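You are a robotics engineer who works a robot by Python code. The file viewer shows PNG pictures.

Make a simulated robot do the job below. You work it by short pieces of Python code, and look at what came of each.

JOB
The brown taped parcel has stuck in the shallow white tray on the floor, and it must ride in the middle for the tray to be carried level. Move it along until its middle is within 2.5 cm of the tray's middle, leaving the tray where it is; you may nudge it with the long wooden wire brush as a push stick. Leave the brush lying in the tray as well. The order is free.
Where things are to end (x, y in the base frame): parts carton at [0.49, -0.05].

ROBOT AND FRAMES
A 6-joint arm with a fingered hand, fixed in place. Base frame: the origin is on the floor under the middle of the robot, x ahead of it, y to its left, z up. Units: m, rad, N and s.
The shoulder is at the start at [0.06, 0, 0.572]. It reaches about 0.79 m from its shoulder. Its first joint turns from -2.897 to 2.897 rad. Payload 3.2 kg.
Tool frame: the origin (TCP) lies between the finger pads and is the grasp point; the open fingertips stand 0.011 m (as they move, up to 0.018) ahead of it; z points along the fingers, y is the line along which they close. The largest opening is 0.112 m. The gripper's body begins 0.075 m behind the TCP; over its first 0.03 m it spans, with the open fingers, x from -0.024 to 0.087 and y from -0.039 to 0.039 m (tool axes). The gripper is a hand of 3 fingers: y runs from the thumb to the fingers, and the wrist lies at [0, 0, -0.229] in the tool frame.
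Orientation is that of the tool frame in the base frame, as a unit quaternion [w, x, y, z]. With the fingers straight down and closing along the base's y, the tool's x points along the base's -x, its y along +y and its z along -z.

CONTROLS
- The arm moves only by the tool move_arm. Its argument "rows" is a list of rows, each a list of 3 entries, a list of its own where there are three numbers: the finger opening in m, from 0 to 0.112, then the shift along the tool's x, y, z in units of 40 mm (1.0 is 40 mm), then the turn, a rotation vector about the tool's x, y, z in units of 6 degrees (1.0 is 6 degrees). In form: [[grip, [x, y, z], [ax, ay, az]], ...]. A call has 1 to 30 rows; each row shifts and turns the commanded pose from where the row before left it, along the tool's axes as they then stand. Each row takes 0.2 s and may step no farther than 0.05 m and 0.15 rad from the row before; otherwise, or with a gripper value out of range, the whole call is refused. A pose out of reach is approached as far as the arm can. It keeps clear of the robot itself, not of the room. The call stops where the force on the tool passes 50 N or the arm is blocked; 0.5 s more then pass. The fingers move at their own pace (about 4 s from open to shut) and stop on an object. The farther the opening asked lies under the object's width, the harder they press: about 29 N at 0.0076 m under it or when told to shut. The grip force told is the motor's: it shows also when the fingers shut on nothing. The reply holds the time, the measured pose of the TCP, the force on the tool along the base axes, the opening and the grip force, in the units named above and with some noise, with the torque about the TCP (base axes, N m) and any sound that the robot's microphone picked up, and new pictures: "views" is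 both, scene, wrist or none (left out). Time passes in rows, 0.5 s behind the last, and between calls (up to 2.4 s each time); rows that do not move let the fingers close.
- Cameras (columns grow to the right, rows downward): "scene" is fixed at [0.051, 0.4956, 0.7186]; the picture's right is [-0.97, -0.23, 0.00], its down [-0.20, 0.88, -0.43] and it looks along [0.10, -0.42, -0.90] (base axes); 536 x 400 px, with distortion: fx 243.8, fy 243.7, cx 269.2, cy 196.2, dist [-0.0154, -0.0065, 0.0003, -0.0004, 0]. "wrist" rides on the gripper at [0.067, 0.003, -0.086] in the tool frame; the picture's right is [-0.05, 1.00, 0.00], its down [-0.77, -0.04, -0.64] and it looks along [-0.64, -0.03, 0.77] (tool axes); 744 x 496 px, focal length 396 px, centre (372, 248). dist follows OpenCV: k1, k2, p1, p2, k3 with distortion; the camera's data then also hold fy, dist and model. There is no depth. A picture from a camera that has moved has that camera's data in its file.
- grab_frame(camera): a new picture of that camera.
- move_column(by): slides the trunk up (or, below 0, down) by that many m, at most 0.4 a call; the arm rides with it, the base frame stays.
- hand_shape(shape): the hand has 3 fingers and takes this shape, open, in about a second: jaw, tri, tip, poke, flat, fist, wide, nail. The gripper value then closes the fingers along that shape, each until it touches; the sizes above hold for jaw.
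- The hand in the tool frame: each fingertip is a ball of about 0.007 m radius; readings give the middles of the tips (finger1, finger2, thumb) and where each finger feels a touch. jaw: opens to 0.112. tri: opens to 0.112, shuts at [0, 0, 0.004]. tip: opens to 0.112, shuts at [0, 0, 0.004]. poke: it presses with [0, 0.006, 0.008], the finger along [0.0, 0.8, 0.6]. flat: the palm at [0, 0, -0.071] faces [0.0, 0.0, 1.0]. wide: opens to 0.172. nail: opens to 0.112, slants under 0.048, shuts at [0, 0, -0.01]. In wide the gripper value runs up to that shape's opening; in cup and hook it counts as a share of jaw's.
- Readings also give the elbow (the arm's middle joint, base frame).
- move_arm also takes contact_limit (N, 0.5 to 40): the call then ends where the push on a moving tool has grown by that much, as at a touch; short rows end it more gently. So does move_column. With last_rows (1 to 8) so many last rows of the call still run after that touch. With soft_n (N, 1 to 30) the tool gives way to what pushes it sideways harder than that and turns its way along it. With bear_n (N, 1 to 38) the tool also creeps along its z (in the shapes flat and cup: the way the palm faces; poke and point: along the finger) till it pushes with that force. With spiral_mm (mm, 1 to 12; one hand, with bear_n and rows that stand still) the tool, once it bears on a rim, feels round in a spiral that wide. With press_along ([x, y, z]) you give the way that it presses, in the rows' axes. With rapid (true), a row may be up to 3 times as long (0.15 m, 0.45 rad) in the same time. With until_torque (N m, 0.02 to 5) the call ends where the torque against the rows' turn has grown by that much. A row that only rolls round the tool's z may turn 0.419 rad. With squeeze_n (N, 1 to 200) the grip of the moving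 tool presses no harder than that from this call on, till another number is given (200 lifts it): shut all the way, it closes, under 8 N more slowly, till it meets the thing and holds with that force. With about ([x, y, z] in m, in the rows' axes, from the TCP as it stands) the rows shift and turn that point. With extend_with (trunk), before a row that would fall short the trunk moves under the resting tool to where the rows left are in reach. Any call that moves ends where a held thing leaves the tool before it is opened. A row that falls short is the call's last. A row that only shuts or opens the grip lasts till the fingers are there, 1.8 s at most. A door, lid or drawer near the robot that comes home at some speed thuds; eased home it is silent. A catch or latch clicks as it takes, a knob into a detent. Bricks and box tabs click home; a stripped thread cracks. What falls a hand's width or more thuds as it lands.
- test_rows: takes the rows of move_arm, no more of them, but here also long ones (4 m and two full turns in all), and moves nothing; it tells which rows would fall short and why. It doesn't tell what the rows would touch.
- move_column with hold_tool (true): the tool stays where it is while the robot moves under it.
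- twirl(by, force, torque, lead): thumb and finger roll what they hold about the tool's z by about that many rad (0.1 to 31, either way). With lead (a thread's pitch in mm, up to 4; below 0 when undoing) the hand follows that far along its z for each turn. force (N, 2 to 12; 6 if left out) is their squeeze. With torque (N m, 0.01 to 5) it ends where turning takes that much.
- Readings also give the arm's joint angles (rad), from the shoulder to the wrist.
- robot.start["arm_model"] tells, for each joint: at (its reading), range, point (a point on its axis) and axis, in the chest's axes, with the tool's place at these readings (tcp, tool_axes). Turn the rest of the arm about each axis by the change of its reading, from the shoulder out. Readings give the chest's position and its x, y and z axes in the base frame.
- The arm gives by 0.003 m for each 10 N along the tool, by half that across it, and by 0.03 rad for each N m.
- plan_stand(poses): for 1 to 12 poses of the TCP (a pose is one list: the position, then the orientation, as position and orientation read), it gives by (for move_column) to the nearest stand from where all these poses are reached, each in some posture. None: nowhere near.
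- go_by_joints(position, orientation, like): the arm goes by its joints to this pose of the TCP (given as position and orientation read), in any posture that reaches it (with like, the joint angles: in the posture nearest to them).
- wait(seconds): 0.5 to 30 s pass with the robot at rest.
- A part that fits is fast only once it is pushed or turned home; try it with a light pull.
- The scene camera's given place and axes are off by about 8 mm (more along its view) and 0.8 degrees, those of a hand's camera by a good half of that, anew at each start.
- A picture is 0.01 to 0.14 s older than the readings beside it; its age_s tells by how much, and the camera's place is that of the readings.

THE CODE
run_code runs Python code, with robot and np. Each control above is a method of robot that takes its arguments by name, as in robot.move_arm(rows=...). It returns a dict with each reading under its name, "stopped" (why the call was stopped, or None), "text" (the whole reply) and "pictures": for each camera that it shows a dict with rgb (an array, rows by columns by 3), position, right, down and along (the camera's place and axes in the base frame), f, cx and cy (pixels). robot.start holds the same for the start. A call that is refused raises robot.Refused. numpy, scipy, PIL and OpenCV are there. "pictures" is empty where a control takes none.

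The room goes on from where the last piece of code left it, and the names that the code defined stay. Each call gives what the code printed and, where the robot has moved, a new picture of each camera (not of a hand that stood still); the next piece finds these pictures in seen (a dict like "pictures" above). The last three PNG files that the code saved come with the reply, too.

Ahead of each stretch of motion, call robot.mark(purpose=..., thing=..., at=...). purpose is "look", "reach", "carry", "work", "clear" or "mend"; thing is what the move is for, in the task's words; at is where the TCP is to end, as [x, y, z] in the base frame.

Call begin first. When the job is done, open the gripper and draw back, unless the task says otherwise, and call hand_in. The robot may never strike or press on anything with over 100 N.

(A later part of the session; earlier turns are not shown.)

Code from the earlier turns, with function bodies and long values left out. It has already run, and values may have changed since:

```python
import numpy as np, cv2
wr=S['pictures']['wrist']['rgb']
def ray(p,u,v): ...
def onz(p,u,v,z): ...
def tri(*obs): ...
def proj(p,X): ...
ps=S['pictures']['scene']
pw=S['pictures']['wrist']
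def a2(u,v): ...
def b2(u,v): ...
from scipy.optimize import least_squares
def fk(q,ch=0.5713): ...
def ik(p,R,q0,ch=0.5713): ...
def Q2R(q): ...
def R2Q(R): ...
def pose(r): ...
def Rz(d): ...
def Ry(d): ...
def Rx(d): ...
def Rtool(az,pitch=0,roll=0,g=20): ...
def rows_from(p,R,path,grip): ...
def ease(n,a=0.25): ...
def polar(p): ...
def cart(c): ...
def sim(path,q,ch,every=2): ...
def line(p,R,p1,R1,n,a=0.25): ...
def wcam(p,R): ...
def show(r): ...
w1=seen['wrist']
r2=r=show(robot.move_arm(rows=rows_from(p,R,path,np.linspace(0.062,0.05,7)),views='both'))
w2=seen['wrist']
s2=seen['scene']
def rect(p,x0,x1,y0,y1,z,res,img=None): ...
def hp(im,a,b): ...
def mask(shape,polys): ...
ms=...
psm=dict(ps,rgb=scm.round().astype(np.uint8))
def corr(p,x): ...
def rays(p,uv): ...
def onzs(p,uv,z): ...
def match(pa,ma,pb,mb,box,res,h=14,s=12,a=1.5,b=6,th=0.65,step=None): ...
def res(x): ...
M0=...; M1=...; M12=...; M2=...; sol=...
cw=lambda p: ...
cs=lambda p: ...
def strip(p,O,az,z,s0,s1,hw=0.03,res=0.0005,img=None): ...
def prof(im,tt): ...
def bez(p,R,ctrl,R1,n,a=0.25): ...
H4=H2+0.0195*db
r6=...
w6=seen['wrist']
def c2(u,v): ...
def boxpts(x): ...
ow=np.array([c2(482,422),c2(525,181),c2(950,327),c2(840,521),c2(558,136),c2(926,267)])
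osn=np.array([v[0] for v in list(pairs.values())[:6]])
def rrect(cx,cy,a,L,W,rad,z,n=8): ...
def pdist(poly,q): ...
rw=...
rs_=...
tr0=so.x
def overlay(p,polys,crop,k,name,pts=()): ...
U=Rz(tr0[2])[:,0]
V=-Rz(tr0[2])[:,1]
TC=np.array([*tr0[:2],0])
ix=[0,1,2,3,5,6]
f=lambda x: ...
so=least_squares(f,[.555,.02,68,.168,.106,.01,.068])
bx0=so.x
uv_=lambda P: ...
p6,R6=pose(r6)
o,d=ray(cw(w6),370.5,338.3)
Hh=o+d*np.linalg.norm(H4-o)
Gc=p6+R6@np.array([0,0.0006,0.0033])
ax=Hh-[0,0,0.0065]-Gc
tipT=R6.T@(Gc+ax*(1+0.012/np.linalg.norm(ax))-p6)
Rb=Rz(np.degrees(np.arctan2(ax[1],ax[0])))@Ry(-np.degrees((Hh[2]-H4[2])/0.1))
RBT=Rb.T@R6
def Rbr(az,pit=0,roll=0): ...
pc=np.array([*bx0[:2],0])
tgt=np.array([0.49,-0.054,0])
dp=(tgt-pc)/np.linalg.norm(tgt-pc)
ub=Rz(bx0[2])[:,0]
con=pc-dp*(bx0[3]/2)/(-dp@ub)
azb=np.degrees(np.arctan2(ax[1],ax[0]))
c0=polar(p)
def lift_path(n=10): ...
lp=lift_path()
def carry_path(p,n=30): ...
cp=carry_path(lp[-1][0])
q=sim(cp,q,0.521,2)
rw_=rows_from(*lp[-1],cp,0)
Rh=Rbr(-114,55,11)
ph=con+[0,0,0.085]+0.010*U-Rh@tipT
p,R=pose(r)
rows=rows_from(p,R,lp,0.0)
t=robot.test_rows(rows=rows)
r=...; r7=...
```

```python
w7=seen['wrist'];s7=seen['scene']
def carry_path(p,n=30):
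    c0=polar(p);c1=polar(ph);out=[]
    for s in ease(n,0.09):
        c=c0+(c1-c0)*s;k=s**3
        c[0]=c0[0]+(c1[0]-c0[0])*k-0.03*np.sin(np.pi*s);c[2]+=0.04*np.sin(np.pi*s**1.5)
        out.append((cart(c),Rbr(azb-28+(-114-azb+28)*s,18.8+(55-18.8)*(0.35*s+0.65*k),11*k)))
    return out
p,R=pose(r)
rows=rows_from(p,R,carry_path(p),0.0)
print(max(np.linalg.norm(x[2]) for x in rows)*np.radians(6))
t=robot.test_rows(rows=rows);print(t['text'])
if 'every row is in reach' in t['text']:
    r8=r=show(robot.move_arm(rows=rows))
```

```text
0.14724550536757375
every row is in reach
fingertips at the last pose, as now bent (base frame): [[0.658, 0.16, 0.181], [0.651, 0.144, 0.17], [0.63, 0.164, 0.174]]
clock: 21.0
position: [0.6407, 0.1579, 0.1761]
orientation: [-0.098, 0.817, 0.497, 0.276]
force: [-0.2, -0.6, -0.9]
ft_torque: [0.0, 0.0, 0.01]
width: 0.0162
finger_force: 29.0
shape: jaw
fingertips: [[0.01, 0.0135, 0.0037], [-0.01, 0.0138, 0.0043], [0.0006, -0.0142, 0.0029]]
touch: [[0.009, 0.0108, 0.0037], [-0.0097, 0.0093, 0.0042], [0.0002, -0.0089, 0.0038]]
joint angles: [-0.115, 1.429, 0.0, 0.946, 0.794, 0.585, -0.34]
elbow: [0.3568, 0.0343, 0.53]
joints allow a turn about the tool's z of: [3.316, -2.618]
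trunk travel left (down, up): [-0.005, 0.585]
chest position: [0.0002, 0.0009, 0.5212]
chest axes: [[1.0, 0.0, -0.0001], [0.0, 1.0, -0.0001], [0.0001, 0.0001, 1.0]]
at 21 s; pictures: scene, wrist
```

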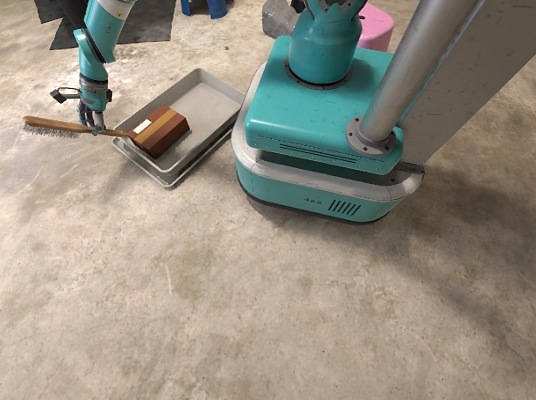

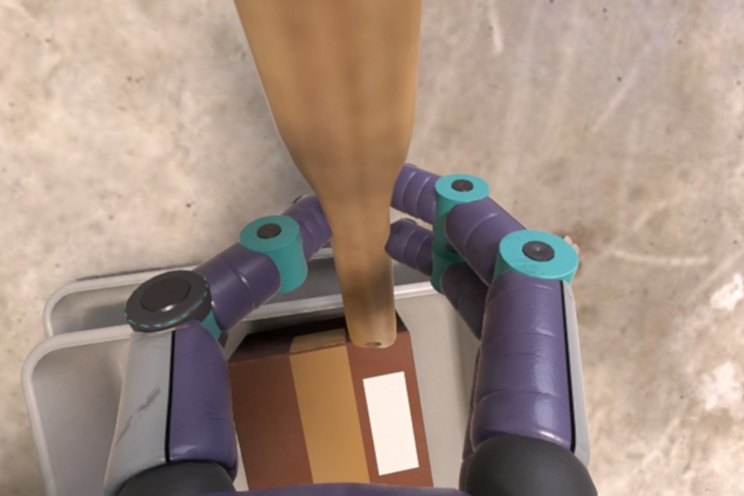

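```python
def avg(cam,n=8):
    f=[robot.grab_frame(camera=cam)['pictures'][cam] for _ in range(n)]
    return dict(f[0],rgb=np.mean([x['rgb'].astype(float) for x in f],0).round().astype(np.uint8))
w8=avg('wrist');s8=avg('scene')
p,R=pose(r)
pl=[rrect(*tr0),boxpts(bx0)[:4],boxpts(bx0)[4:]]
pts=[p+R@tipT]+[p+R@np.array(t) for t in r['fingertips']]
overlay(cw(w8),pl,(200,250,500,496),4,'a.png',pts[:1]);overlay(cs(s8),pl,(15,85,175,175),10,'b.png',pts)
overlay(cs(s8),[],(85,110,155,160),20,'c.png',pts[:1])
print(uv_(pts[0]))
```

```text
[0.1926 0.0498 0.0848]
at 21 s; pictures: a.png, b.png, c.png
```

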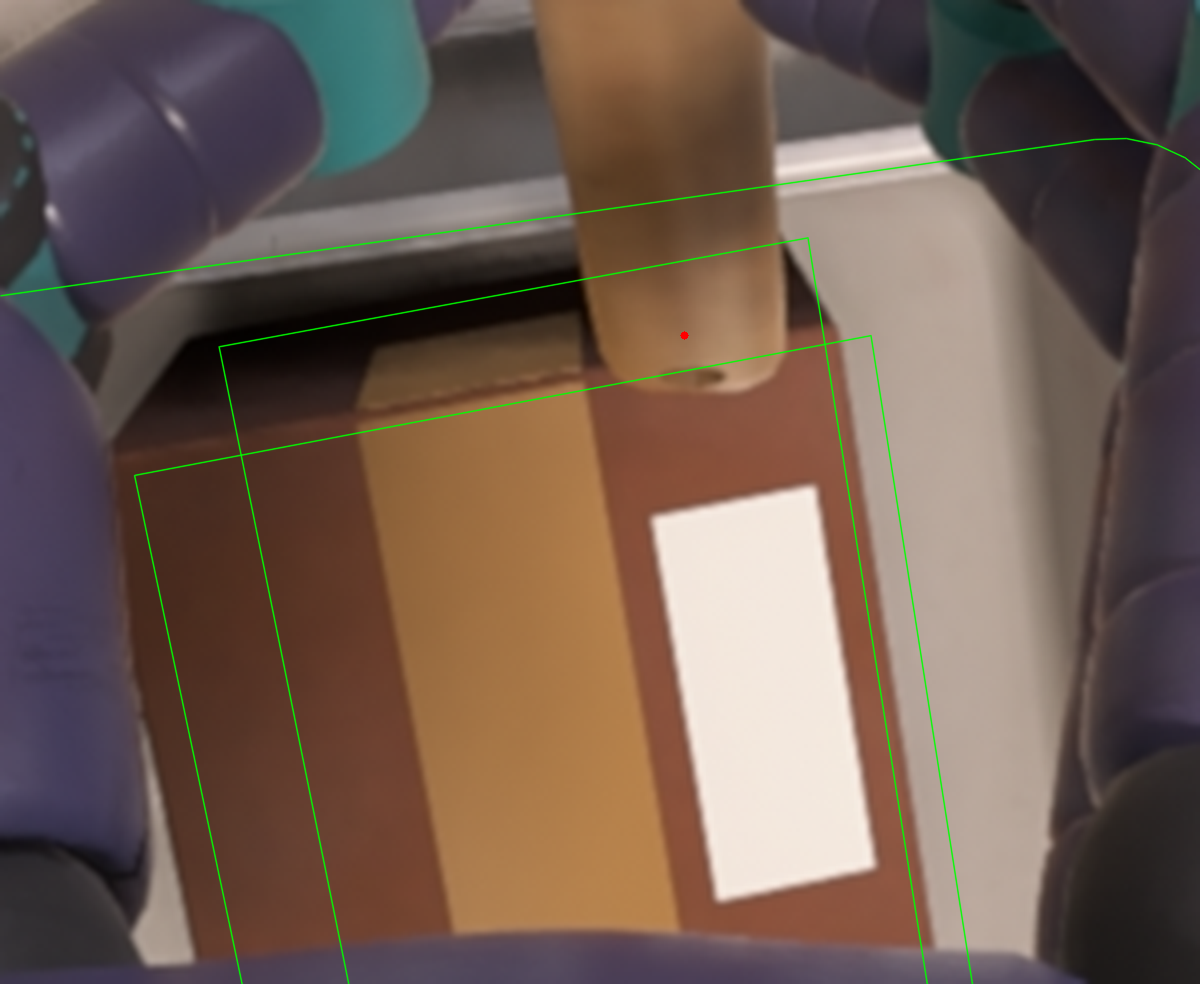

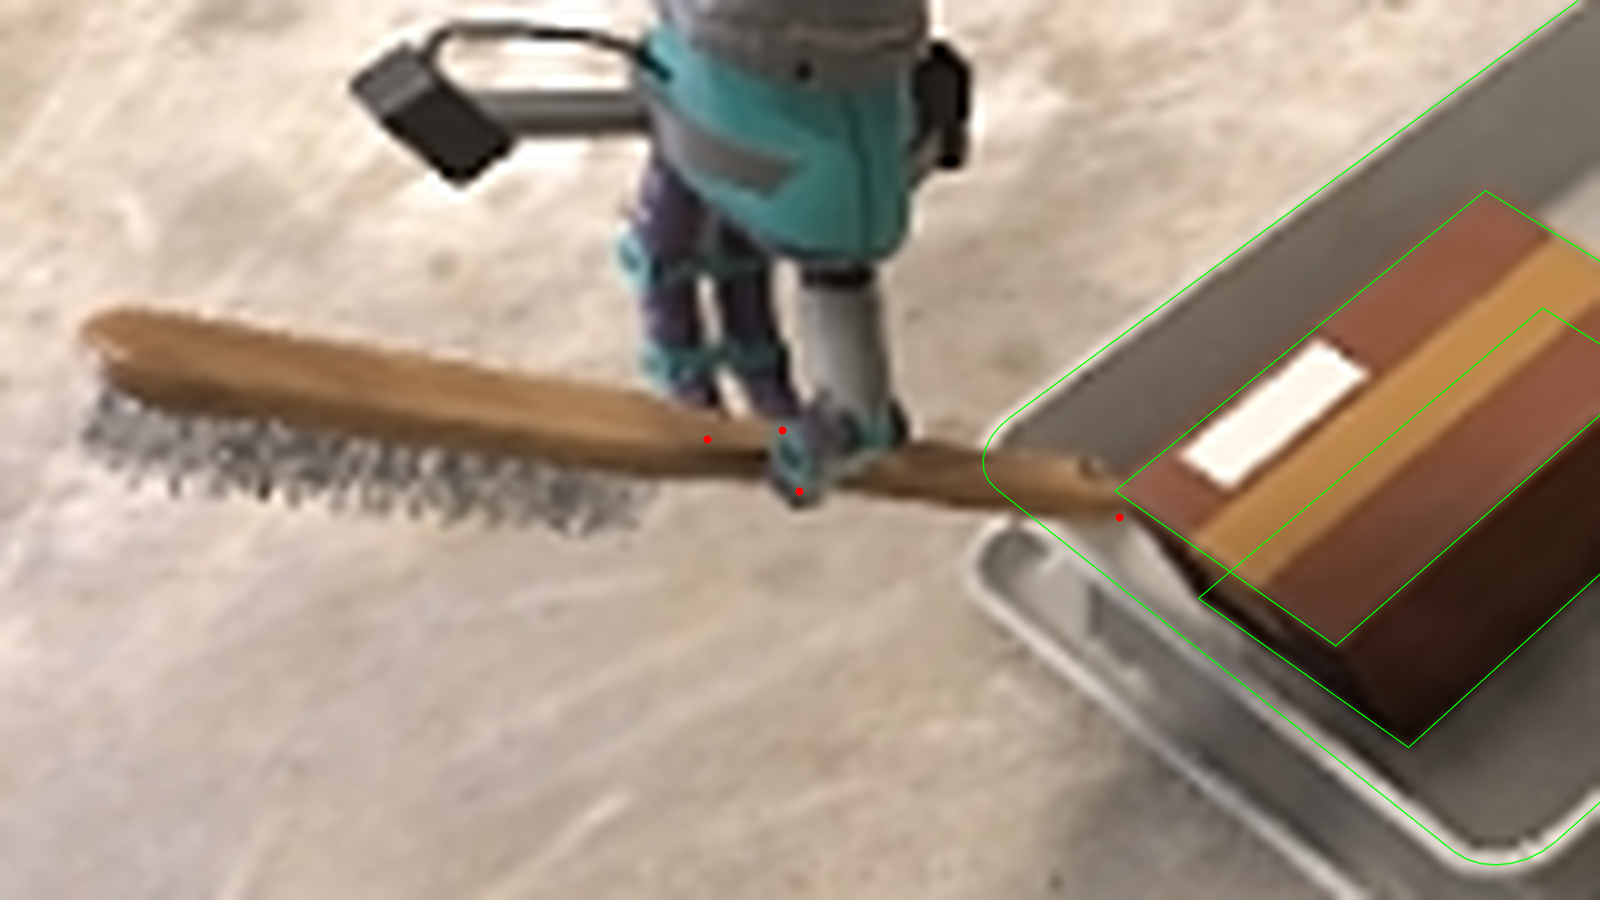

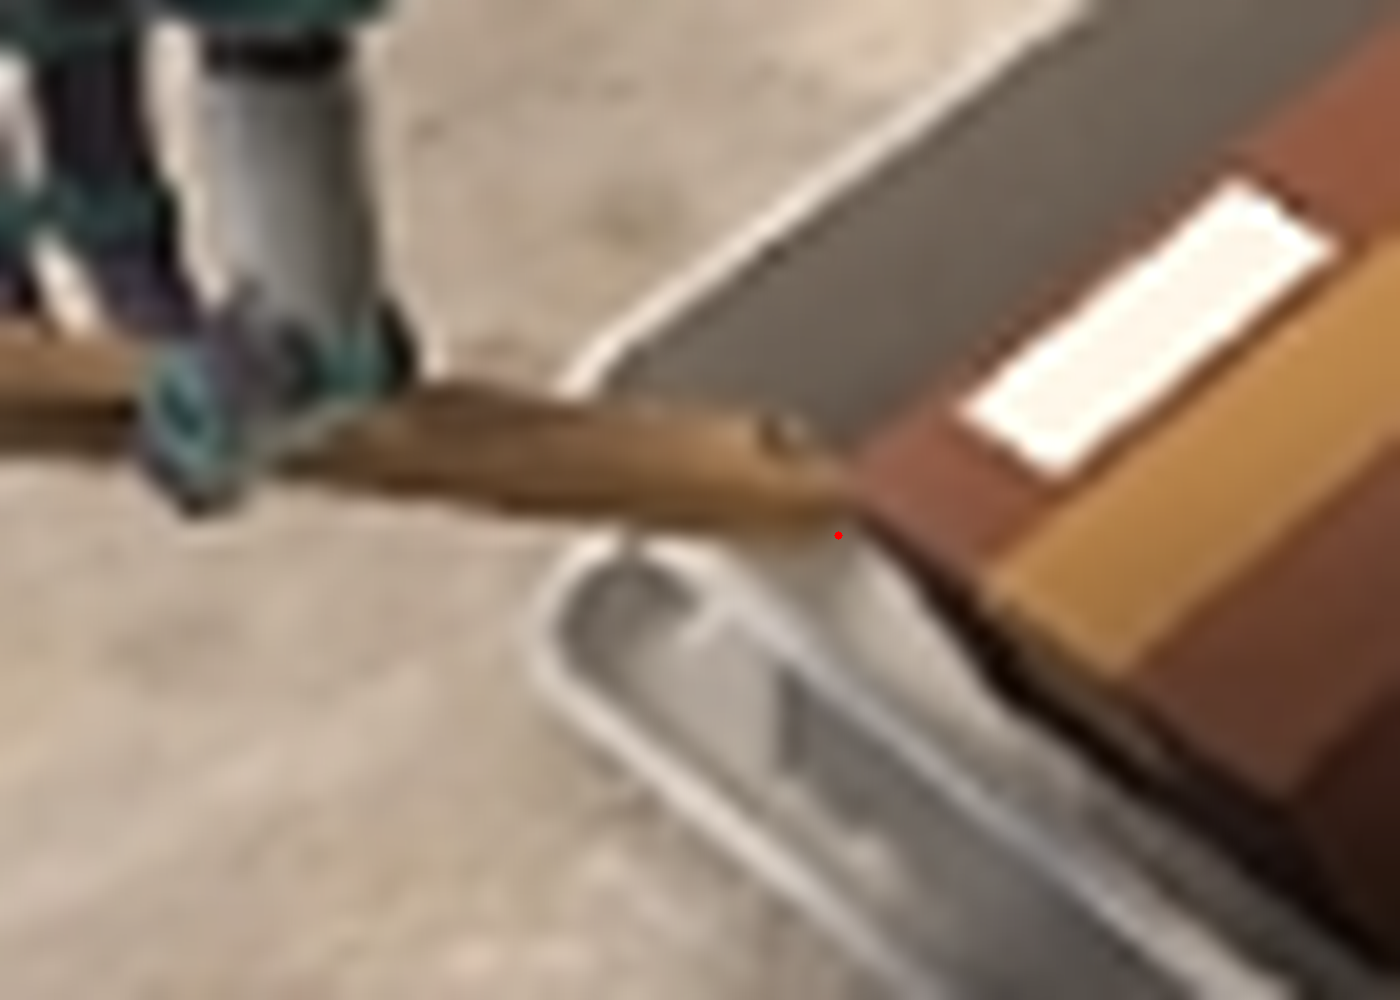

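```python
def d2(u,v): return ((u+.5)/4-.5+200,(v+.5)/4-.5+250)
def e2(u,v): return ((u+.5)/20-.5+85,(v+.5)/20-.5+110)
m8=mask(wr.shape,[[(222,0),(435,0),(425,150),(600,200),(744,496),(0,496),(10,270),(270,180)]])
lab0=[c2(*q) for q in [(821,459),(801,501),(672,466),(689,421)]]
lab8=[d2(*q) for q in [(651,517),(816,485),(877,868),(717,903)]]
labs=[e2(*q) for q in [(1055,478),(962,410),(1238,180),(1335,248)]]
rim8=[d2(*q) for q in [(300,238),(500,208),(850,156)]]+[(100,328.5),(27.5,390),(44,470)]
ft_obs=[(464.5,183),(459,236),(255,218)]
WS=(pw,w1,w2,w8)
def unpack(x): return corr(psm,x[6:12]),[corr(corr(w,x[:6]),x[12+6*i:18+6*i]) for i,w in enumerate(WS)]
def res(x):
    s,W=unpack(x);o=[];b=x[36:43];t=x[43:50]
    for w,M in zip(W,(M0,M1,M2,M8)):
        if M: o.append(((proj(s,onzs(w,[m[0] for m in M],0))-[m[1] for m in M])/0.2).ravel())
    o.append(((proj(W[2],onzs(W[1],[m[0] for m in M12],0))-[m[1] for m in M12])/0.6).ravel())
    Bp=boxpts(b)
    o+=[(proj(W[0],Bp[ix])-ow).ravel()/.5,(proj(s,Bp[ix])-osn).ravel()/.5,(proj(W[3],Bp[[3,6]])-[d2(838,322),d2(188,338)]).ravel()/1.]
    for a,c,d in zip(lab0,lab8,labs):
        X=onz(W[3],*c,b[6]+0.0005);o+=[(proj(W[0],X)[0]-a)/.5,(proj(s,X)[0]-d)/.5]
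    rr=rrect(*t)
    o+=[np.array([pdist(proj(W[0],rr),np.array(q)) for q in rw])/1.,np.array([pdist(proj(s,rr),np.array(q)) for q in rs_])/.6,np.array([pdist(proj(W[3],rr),np.array(q)) for q in rim8])/1.5]
    p2,R2=pose(r2)
    o.append((proj(corr(w2,x[:6]),p2+np.array(r2['fingertips'])@R2.T)-ft_obs).ravel()/3)
    o+= [x[:3]/0.004,x[3:6]/0.008,x[6:9]/0.009,x[9:12]/0.014]
    for i in range(4): o+=[x[12+6*i:15+6*i]/0.0005,x[15+6*i:18+6*i]/0.0015]
    return np.concatenate(o)
x=np.r_[sol.x[:30],np.zeros(6),bx0,tr0]
for sr in (8,4):
    s,W=unpack(x)
    M8=match(W[3],m8,s,ms,(0.3,1.1,-0.2,0.7),0.0022,s=sr)
    print(len(M8),np.median([m[2] for m in M8],0))
    sol2=least_squares(res,x,loss='soft_l1',x_scale='jac',max_nfev=30);x=sol2.x
    print(x[:6],x[6:12],np.median(abs(sol2.fun)))
print(x[12:36].reshape(4,6));print(sol2.fun[-130:-36].round(1))
xw,xs=x[:6],x[6:12];bx0=x[36:43];tr0=x[43:50];print(bx0,tr0)
U=Rz(tr0[2])[:,0];V=-Rz(tr0[2])[:,1];TC=np.array([*tr0[:2],0])
print([uv_(P) for P in boxpts(bx0)[:4]],uv_(np.array([*bx0[:2],0])))
Hh,e=tri((cw(w8),*d2(696,377)),(cs(s8),*e2(778,437)));print('hole',uv_(Hh),e,np.linalg.norm(Hh-p),R.T@(Hh-p))
o,d=ray(cw(w8),*d2(696,377));print('ray',d@U,d@V,d[2])
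print('hole s7',*(lambda X,e:(pose(r7)[1].T@(X-pose(r7)[0]),e))(*tri((cw(w7),371.3,348.3),(cs(s7),232.5,380.5))))
print('hole s2',tri((cs(s2),220+(1171-880+.5)/4-.5,240+623.5/4-.5),(cw(w2),398.7,332.8)))
pl=[rrect(*tr0),boxpts(bx0)[:4],boxpts(bx0)[4:]]
pts=[p+R@tipT]+[p+R@np.array(t) for t in r['fingertips']]
overlay(cw(w8),pl,(0,200,620,496),2,'a.png',pts);overlay(cs(s8),pl,(15,85,175,175),10,'b.png',pts)
overlay(cs(s7),[],(215,360,255,395),20,'c.png',[pose(r7)[0]+pose(r7)[1]@tipT])
```

```text
15 [ 0.0059 -0.0047  0.    ]
[ 0.0038  0.0044 -0.0064  0.0024  0.0021 -0.006 ] [-0.0009 -0.0024  0.0072  0.0026  0.0076 -0.017 ] 0.1944858268349492
21 [-0.     -0.0001  0.    ]
[ 0.0038  0.0043 -0.0063  0.0023  0.002  -0.0058] [-0.0009 -0.0024  0.0072  0.0025  0.0075 -0.017 ] 0.1920269193292512
[[ 0.0002 -0.0002 -0.0002  0.0004 -0.0008  0.0002]
 [ 0.0003  0.0007  0.     -0.0006  0.0017 -0.0003]
 [-0.0001 -0.0003 -0.0003  0.     -0.0003 -0.0003]
 [ 0.0005 -0.0001  0.0005  0.0004  0.0007  0.0003]]
[ 0.1 -0.   0.1  0.4  0.4  0.2  0.5  0.1  0.2  0.1  0.7  0.3  0.5  0.1
  0.8  1.1 -0.4  0.5 -1.4 -1.7 -1.1  0.3 -0.6 -0.4 -0.3 -0.8 -0.5  0.1
 -0.7  0.7 -0.2 -0.8  0.2  1.1 -1.4  1.2 -0.8  0.2 -0.2  0.9  0.3 -0.1
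 -1.3 -0.9 -0.3 -0.2  0.7 -1.9  0.1  0.2 -0.1 -0.3  0.3 -0.1 -0.2  0.4
  0.7 -1.  -1.9 -0.7  0.2  0.1  0.   0.8  0.6 -0.2  0.4 -0.3  0.8  0.8
 -1.2  0.5  0.7  0.5  0.3  1.2  1.4  0.5 -0.1  0.2 -0.2  0.1 -0.1 -0.2
 -0.3 -4.1 -0.2 -1.5 -1.3 -0.3 -1.1  0.3 -1.6  1.4]
[ 0.5546  0.024  68.0849  0.1683  0.1079  0.0089  0.0677] [ 0.49   -0.053  66.0159  0.4125  0.2745  0.0225  0.0629]
[array([0.0145, 0.0847, 0.0677]), array([ 0.0106, -0.0231,  0.0677]), array([ 0.1788, -0.0292,  0.0677]), array([0.1827, 0.0786, 0.0677])] [0.0966 0.0277 0.    ]
hole [0.1896 0.0555 0.1013] [0.0005, 0.0005] 0.09870562963947441 [-0.0947  0.0009  0.0277]
ray -0.33635045279562287 0.04637479318045295 -0.9405943607430621
hole s7 [-0.0964  0.0006  0.0266] [0.001, 0.001]
hole s2 (array([-0.0469,  0.641 ,  0.0403]), [0.0, 0.0])
at 21 s; pictures: a.png, b.png, c.png
```

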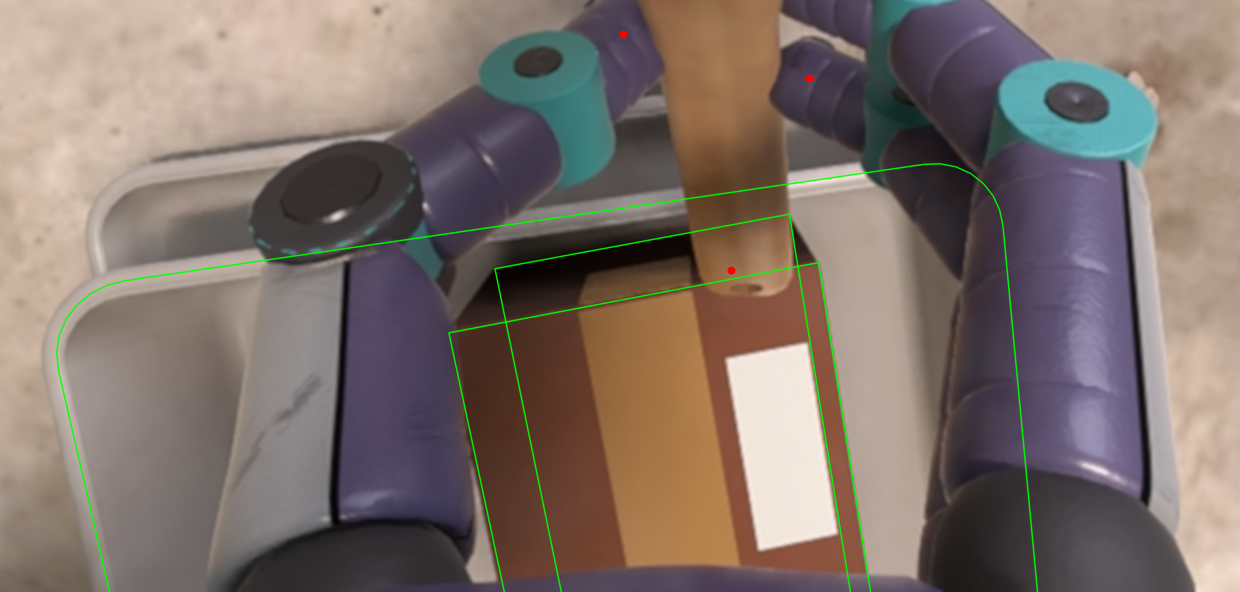

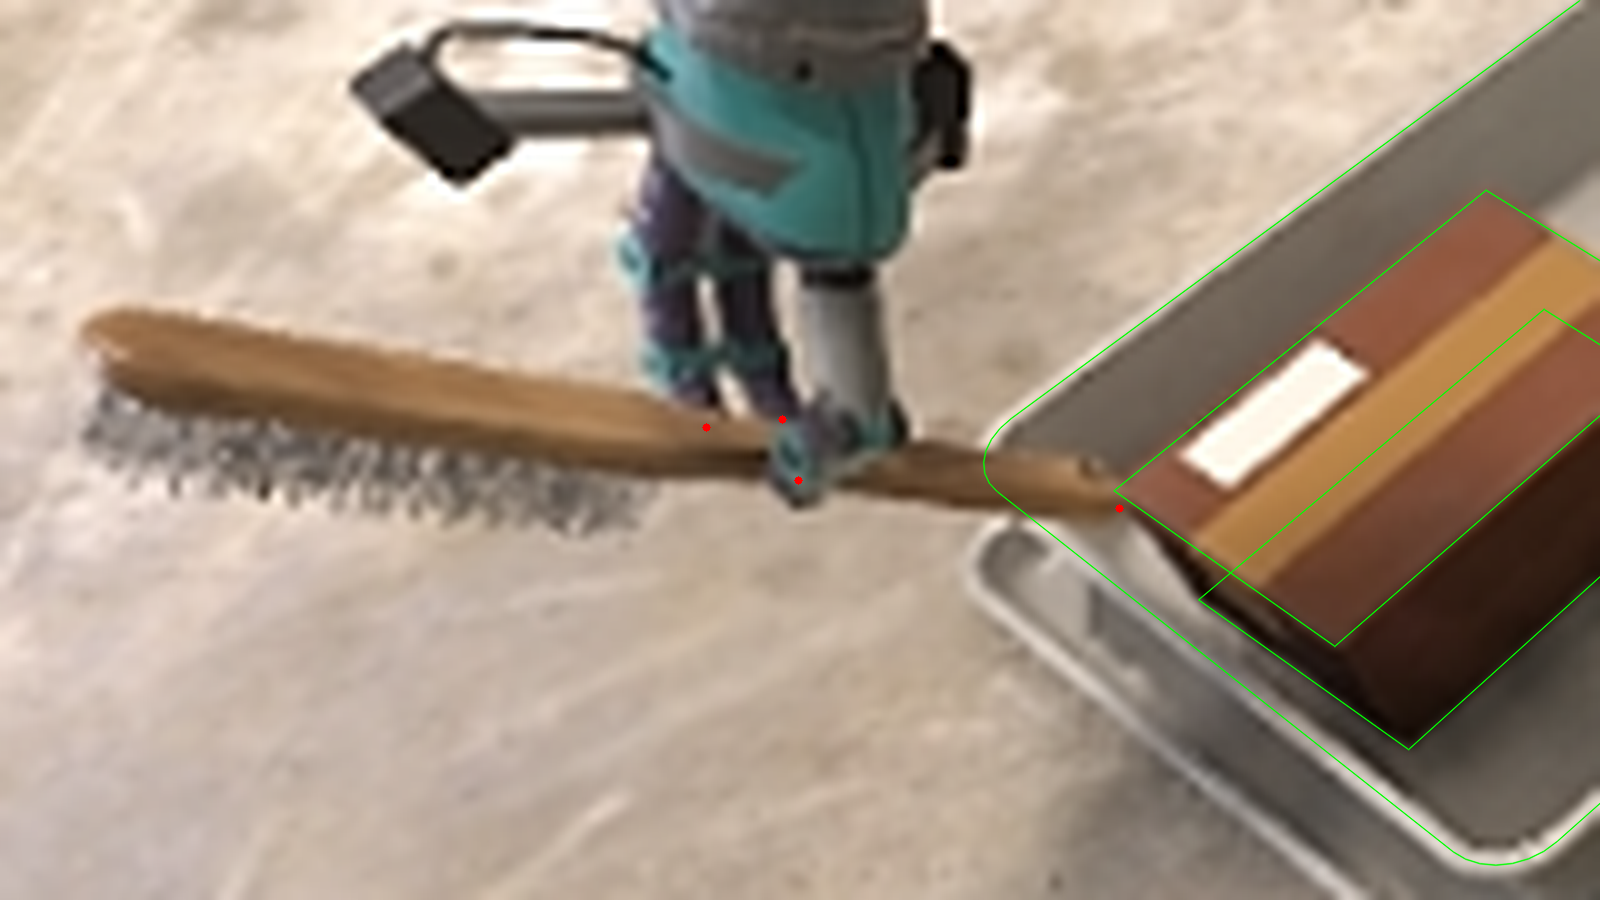

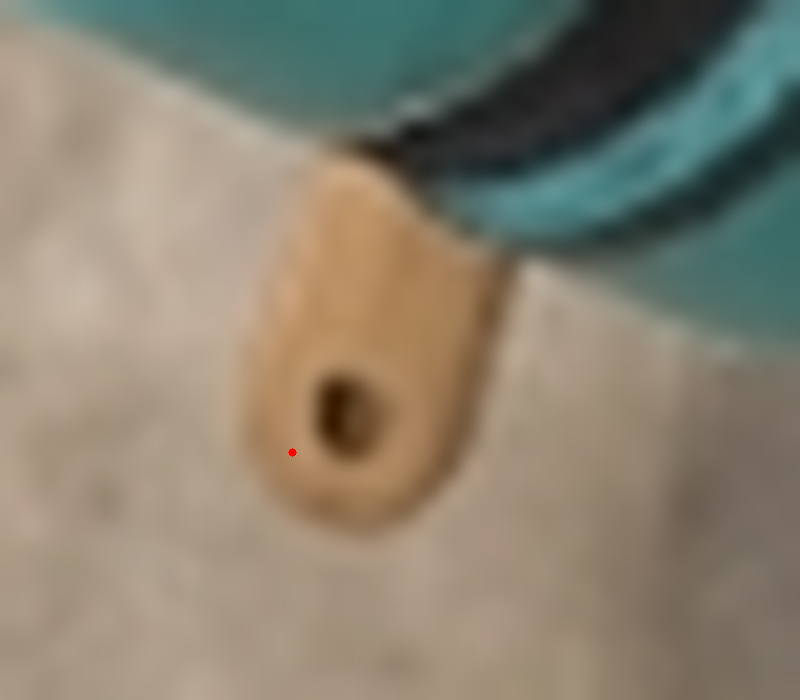

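```python
def intool(w,rr,u,v,xt):
    p,R=pose(rr);o,d=ray(cw(w),u,v);o=R.T@(o-p);d=R.T@d;return o+d*(xt-o[0])/d[0]
for nm,q,xt in [('f dist',(462,186),.019),('f dist out',(489,189),.018),('f mid',(537,251),.019),('f mid out',(578,260),.018),('t dist',(268,231),.009),('t dist out',(240,234),.008),('t mid',(165,292),.011),('t mid out',(126,308),.009)]:
    print(nm,intool(w8,r8,*q,xt))
p,R=pose(r);pH=p.copy()
Z=np.array([0,0,1.])
way=[(0.0005,0.005),(0.001,0.011),(0.001,0.017),(0.0008,0.0225),(-0.001,0.0255),(-0.0028,0.028)]
path=[(pH+du*U-D*Z-0.007*V*min(D/0.02,1),R) for du,D in way]
robot.mark(purpose='reach',thing='parcel, with the tip of the brush',at=[float(v) for v in path[-1][0]])
r9=r=show(robot.move_arm(rows=rows_from(p,R,path,0.0),contact_limit=3))
print(uv_(pose(r)[0])-uv_(pH))
def look(b=None):
    w=avg('wrist',4);s=avg('scene',6);b=bx0 if b is None else b
    pl=[rrect(*tr0),boxpts(b)[:4]]
    overlay(cw(w),pl,(200,250,500,496),4,'a.png');overlay(cs(s),pl,(75,60,255,200),8,'b.png');return w,s
w9,s9=look()
```

```text
f dist [ 0.019   0.026  -0.0132]
f dist out [ 0.018   0.0325 -0.0133]
f mid [ 0.019   0.0358 -0.0377]
f mid out [ 0.018   0.043  -0.0394]
t dist [ 0.009  -0.0219 -0.015 ]
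t dist out [ 0.008  -0.0294 -0.0145]
t mid [ 0.011  -0.0381 -0.0377]
t mid out [ 0.009 -0.046 -0.04 ]
clock: 22.6
position: [0.6342, 0.1576, 0.1499]
orientation: [-0.098, 0.816, 0.497, 0.277]
force: [-0.2, -1.3, -1.4]
ft_torque: [-0.02, 0.01, -0.01]
width: 0.0162
finger_force: 28.9
shape: jaw
fingertips: [[0.01, 0.0135, 0.0037], [-0.01, 0.0138, 0.0043], [0.0006, -0.0142, 0.0029]]
touch: [[0.0103, 0.0098, 0.0037], [-0.0097, 0.0095, 0.0039], [-0.0005, -0.0082, 0.0037]]
joint angles: [-0.117, 1.489, 0.0, 0.93, 0.869, 0.555, -0.41]
elbow: [0.357, 0.0341, 0.5112]
joints allow a turn about the tool's z of: [3.316, -2.618]
trunk travel left (down, up): [-0.005, 0.585]
chest position: [0.0001, 0.0009, 0.5212]
chest axes: [[1.0, 0.0, -0.0001], [0.0, 1.0, -0.0001], [0.0001, 0.0001, 1.0]]
[-0.0029 -0.0058 -0.0262]
at 23 s; pictures: scene, wrist, a.png, b.png
```

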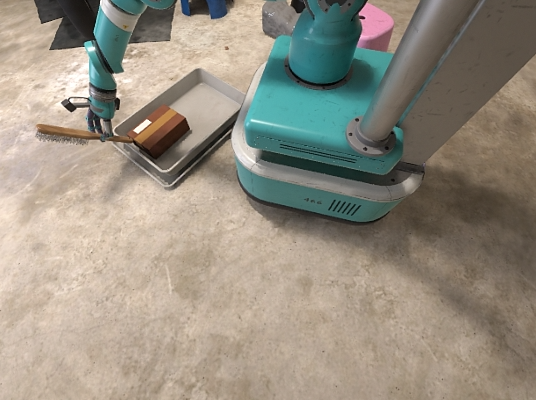

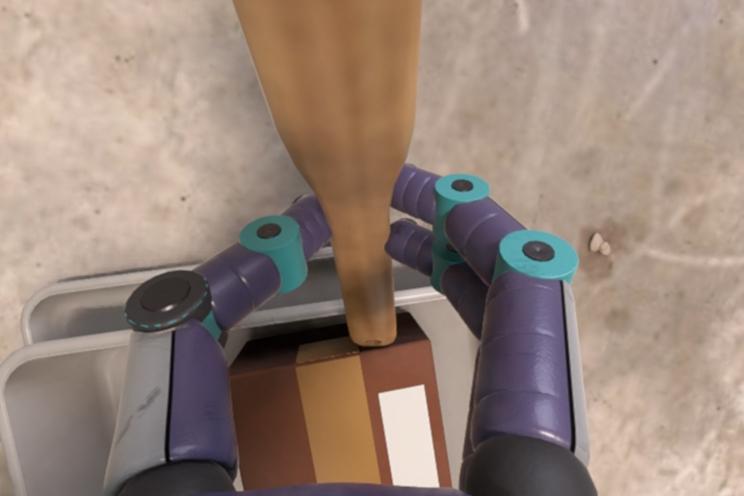

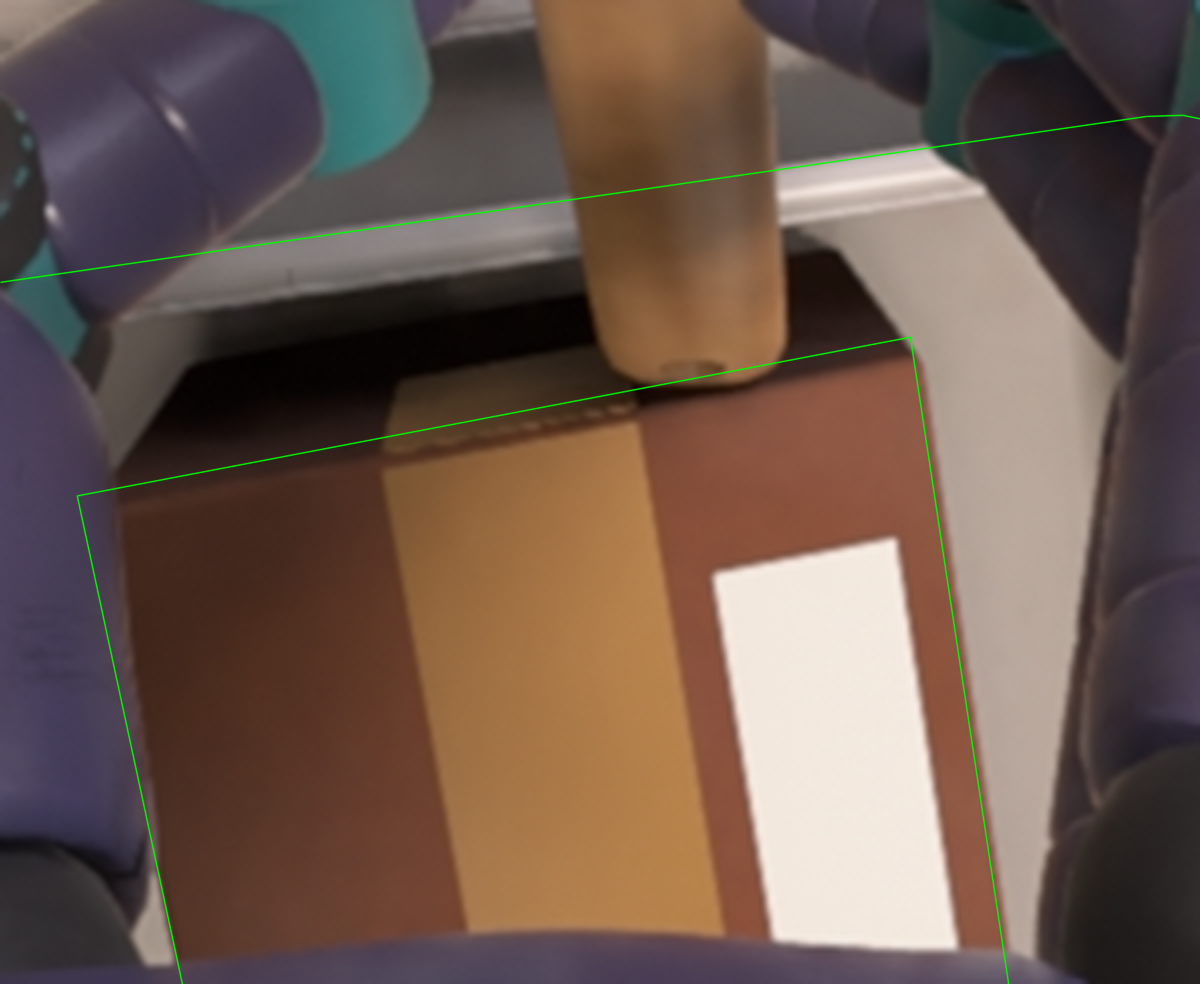

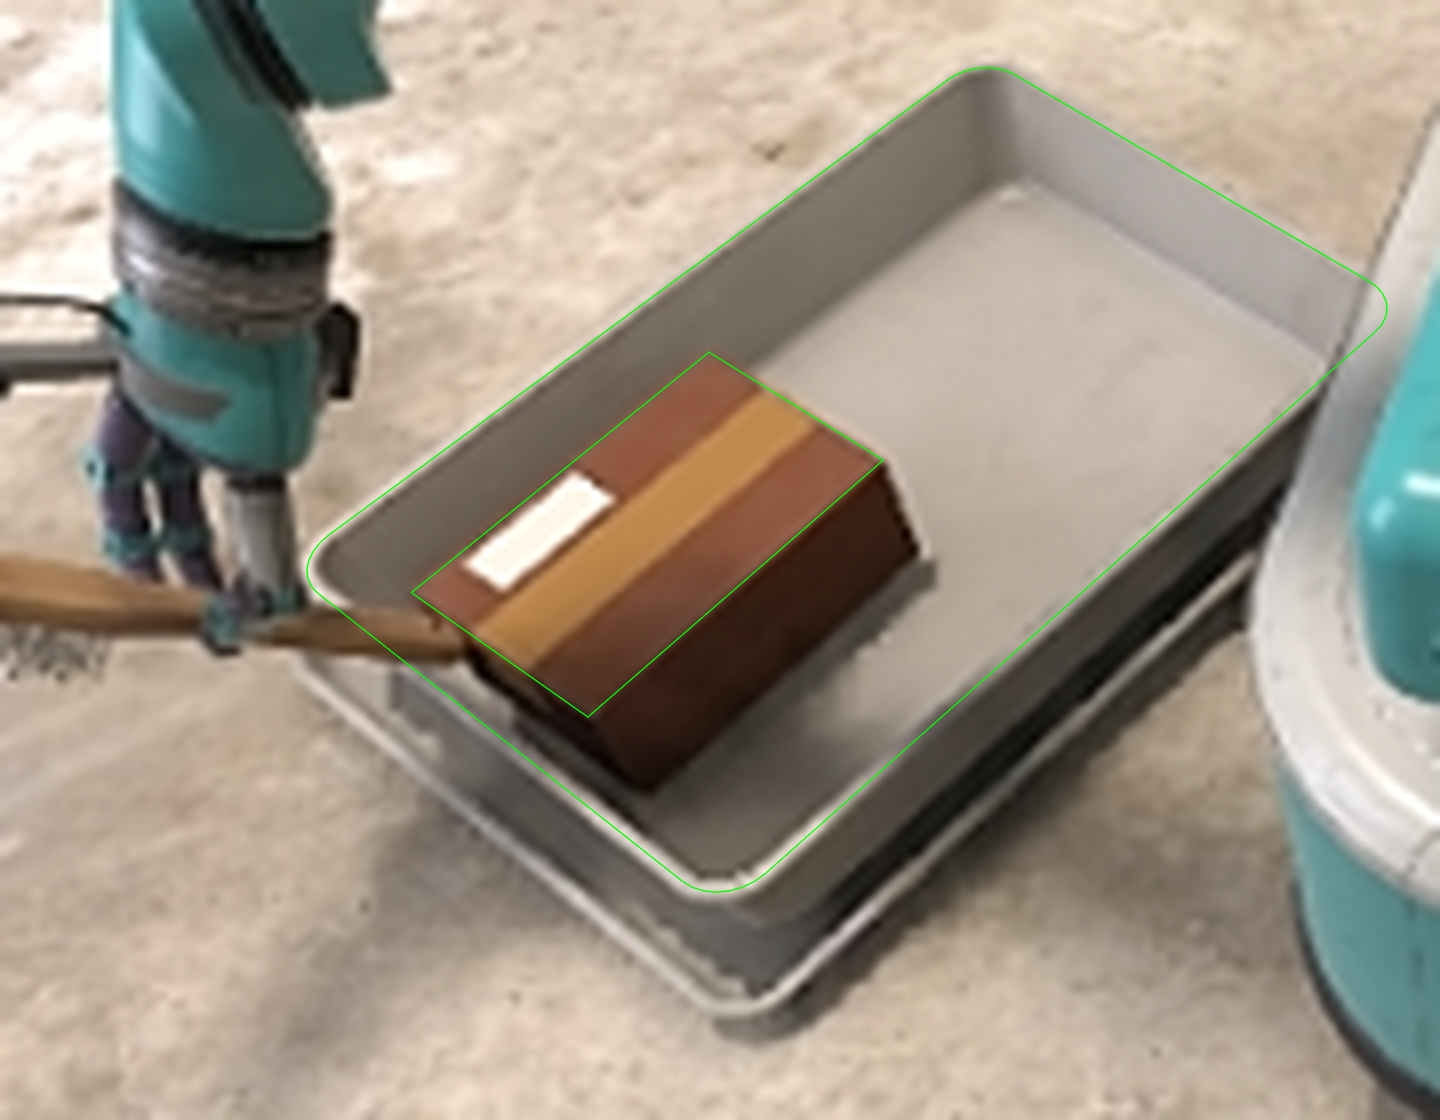

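```python
def pushsim(c,th,cp,d,L,cc=0.054):
    c=np.array(c,float);cp=np.array(cp,float);d=np.array(d)/np.linalg.norm(d)
    for _ in range(int(L/0.001)):
        rr=cp-c;j=np.array([-rr[1],rr[0]]);f=np.linalg.solve(np.eye(2)+np.outer(j,j)/cc**2,d*0.001)
        c+=f;th+=np.degrees(j@f/cc**2);cp+=d*0.001
    return c,round(th,1)
for cv in (0.05,0.054,0.059):
    print(cv,[ (k,*pushsim([0.0966,0.0277],-2,[0.182,cv],[-1,-k],0.098)) for k in (0,0.1,0.2,0.3)])
p,R=pose(r);pP=p.copy()
way=[(0.003,0.0025),(0.007,0.005),(0.012,0.007),(0.017,0.008),(0.022,0.008),(0.027,0.008)]
path=[(pP-du*(U+0.2*V)-D*Z,R) for du,D in way]
robot.mark(purpose='work',thing='parcel, pushed with the brush',at=[float(v) for v in pP-0.097*(U+0.2*V)-0.008*Z])
r10=r=show(robot.move_arm(rows=rows_from(p,R,path,0.0),contact_limit=8))
print(uv_(pose(r)[0])-uv_(pP))
w10,s10=look()
```

```text
0.05 [(0, array([0.0091, 0.0031]), np.float64(15.4)), (0.1, array([0.0048, 0.0022]), np.float64(8.9)), (0.2, array([0.0023, 0.0024]), np.float64(2.1)), (0.3, array([0.0018, 0.0034]), np.float64(-4.5))]
0.054 [(0, array([0.0126, 0.0001]), np.float64(17.9)), (0.1, array([ 0.0077, -0.0015]), np.float64(11.7)), (0.2, array([ 0.0044, -0.0018]), np.float64(5.1)), (0.3, array([ 0.003 , -0.0012]), np.float64(-1.5))]
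0.059 [(0, array([ 0.0173, -0.0029]), np.float64(20.7)), (0.1, array([ 0.0118, -0.0055]), np.float64(14.8)), (0.2, array([ 0.0076, -0.0066]), np.float64(8.5)), (0.3, array([ 0.0052, -0.0066]), np.float64(2.1))]
clock: 24.3
position: [0.617, 0.1358, 0.142]
orientation: [-0.098, 0.816, 0.497, 0.278]
force: [-0.3, 0.7, -1.0]
ft_torque: [0.03, 0.01, 0.01]
width: 0.0162
finger_force: 28.5
shape: jaw
fingertips: [[0.0098, 0.0124, 0.0025], [-0.0101, 0.0131, 0.0038], [0.0006, -0.0142, 0.0029]]
touch: [[0.0106, 0.0082, 0.0028], [-0.0097, 0.0104, 0.0039], [-0.0005, -0.0098, 0.0021]]
joint angles: [-0.075, 1.452, 0.0, 1.066, 1.049, 0.531, -0.634]
elbow: [0.3584, 0.0238, 0.5231]
joints allow a turn about the tool's z of: [3.665, -2.269]
trunk travel left (down, up): [-0.005, 0.585]
chest position: [0.0001, 0.0009, 0.5212]
chest axes: [[1.0, 0.0, -0.0001], [0.0, 1.0, -0.0001], [0.0001, 0.0001, 1.0]]
[-0.0269 -0.0069 -0.0079]
at 24 s; pictures: scene, wrist, a.png, b.png
```

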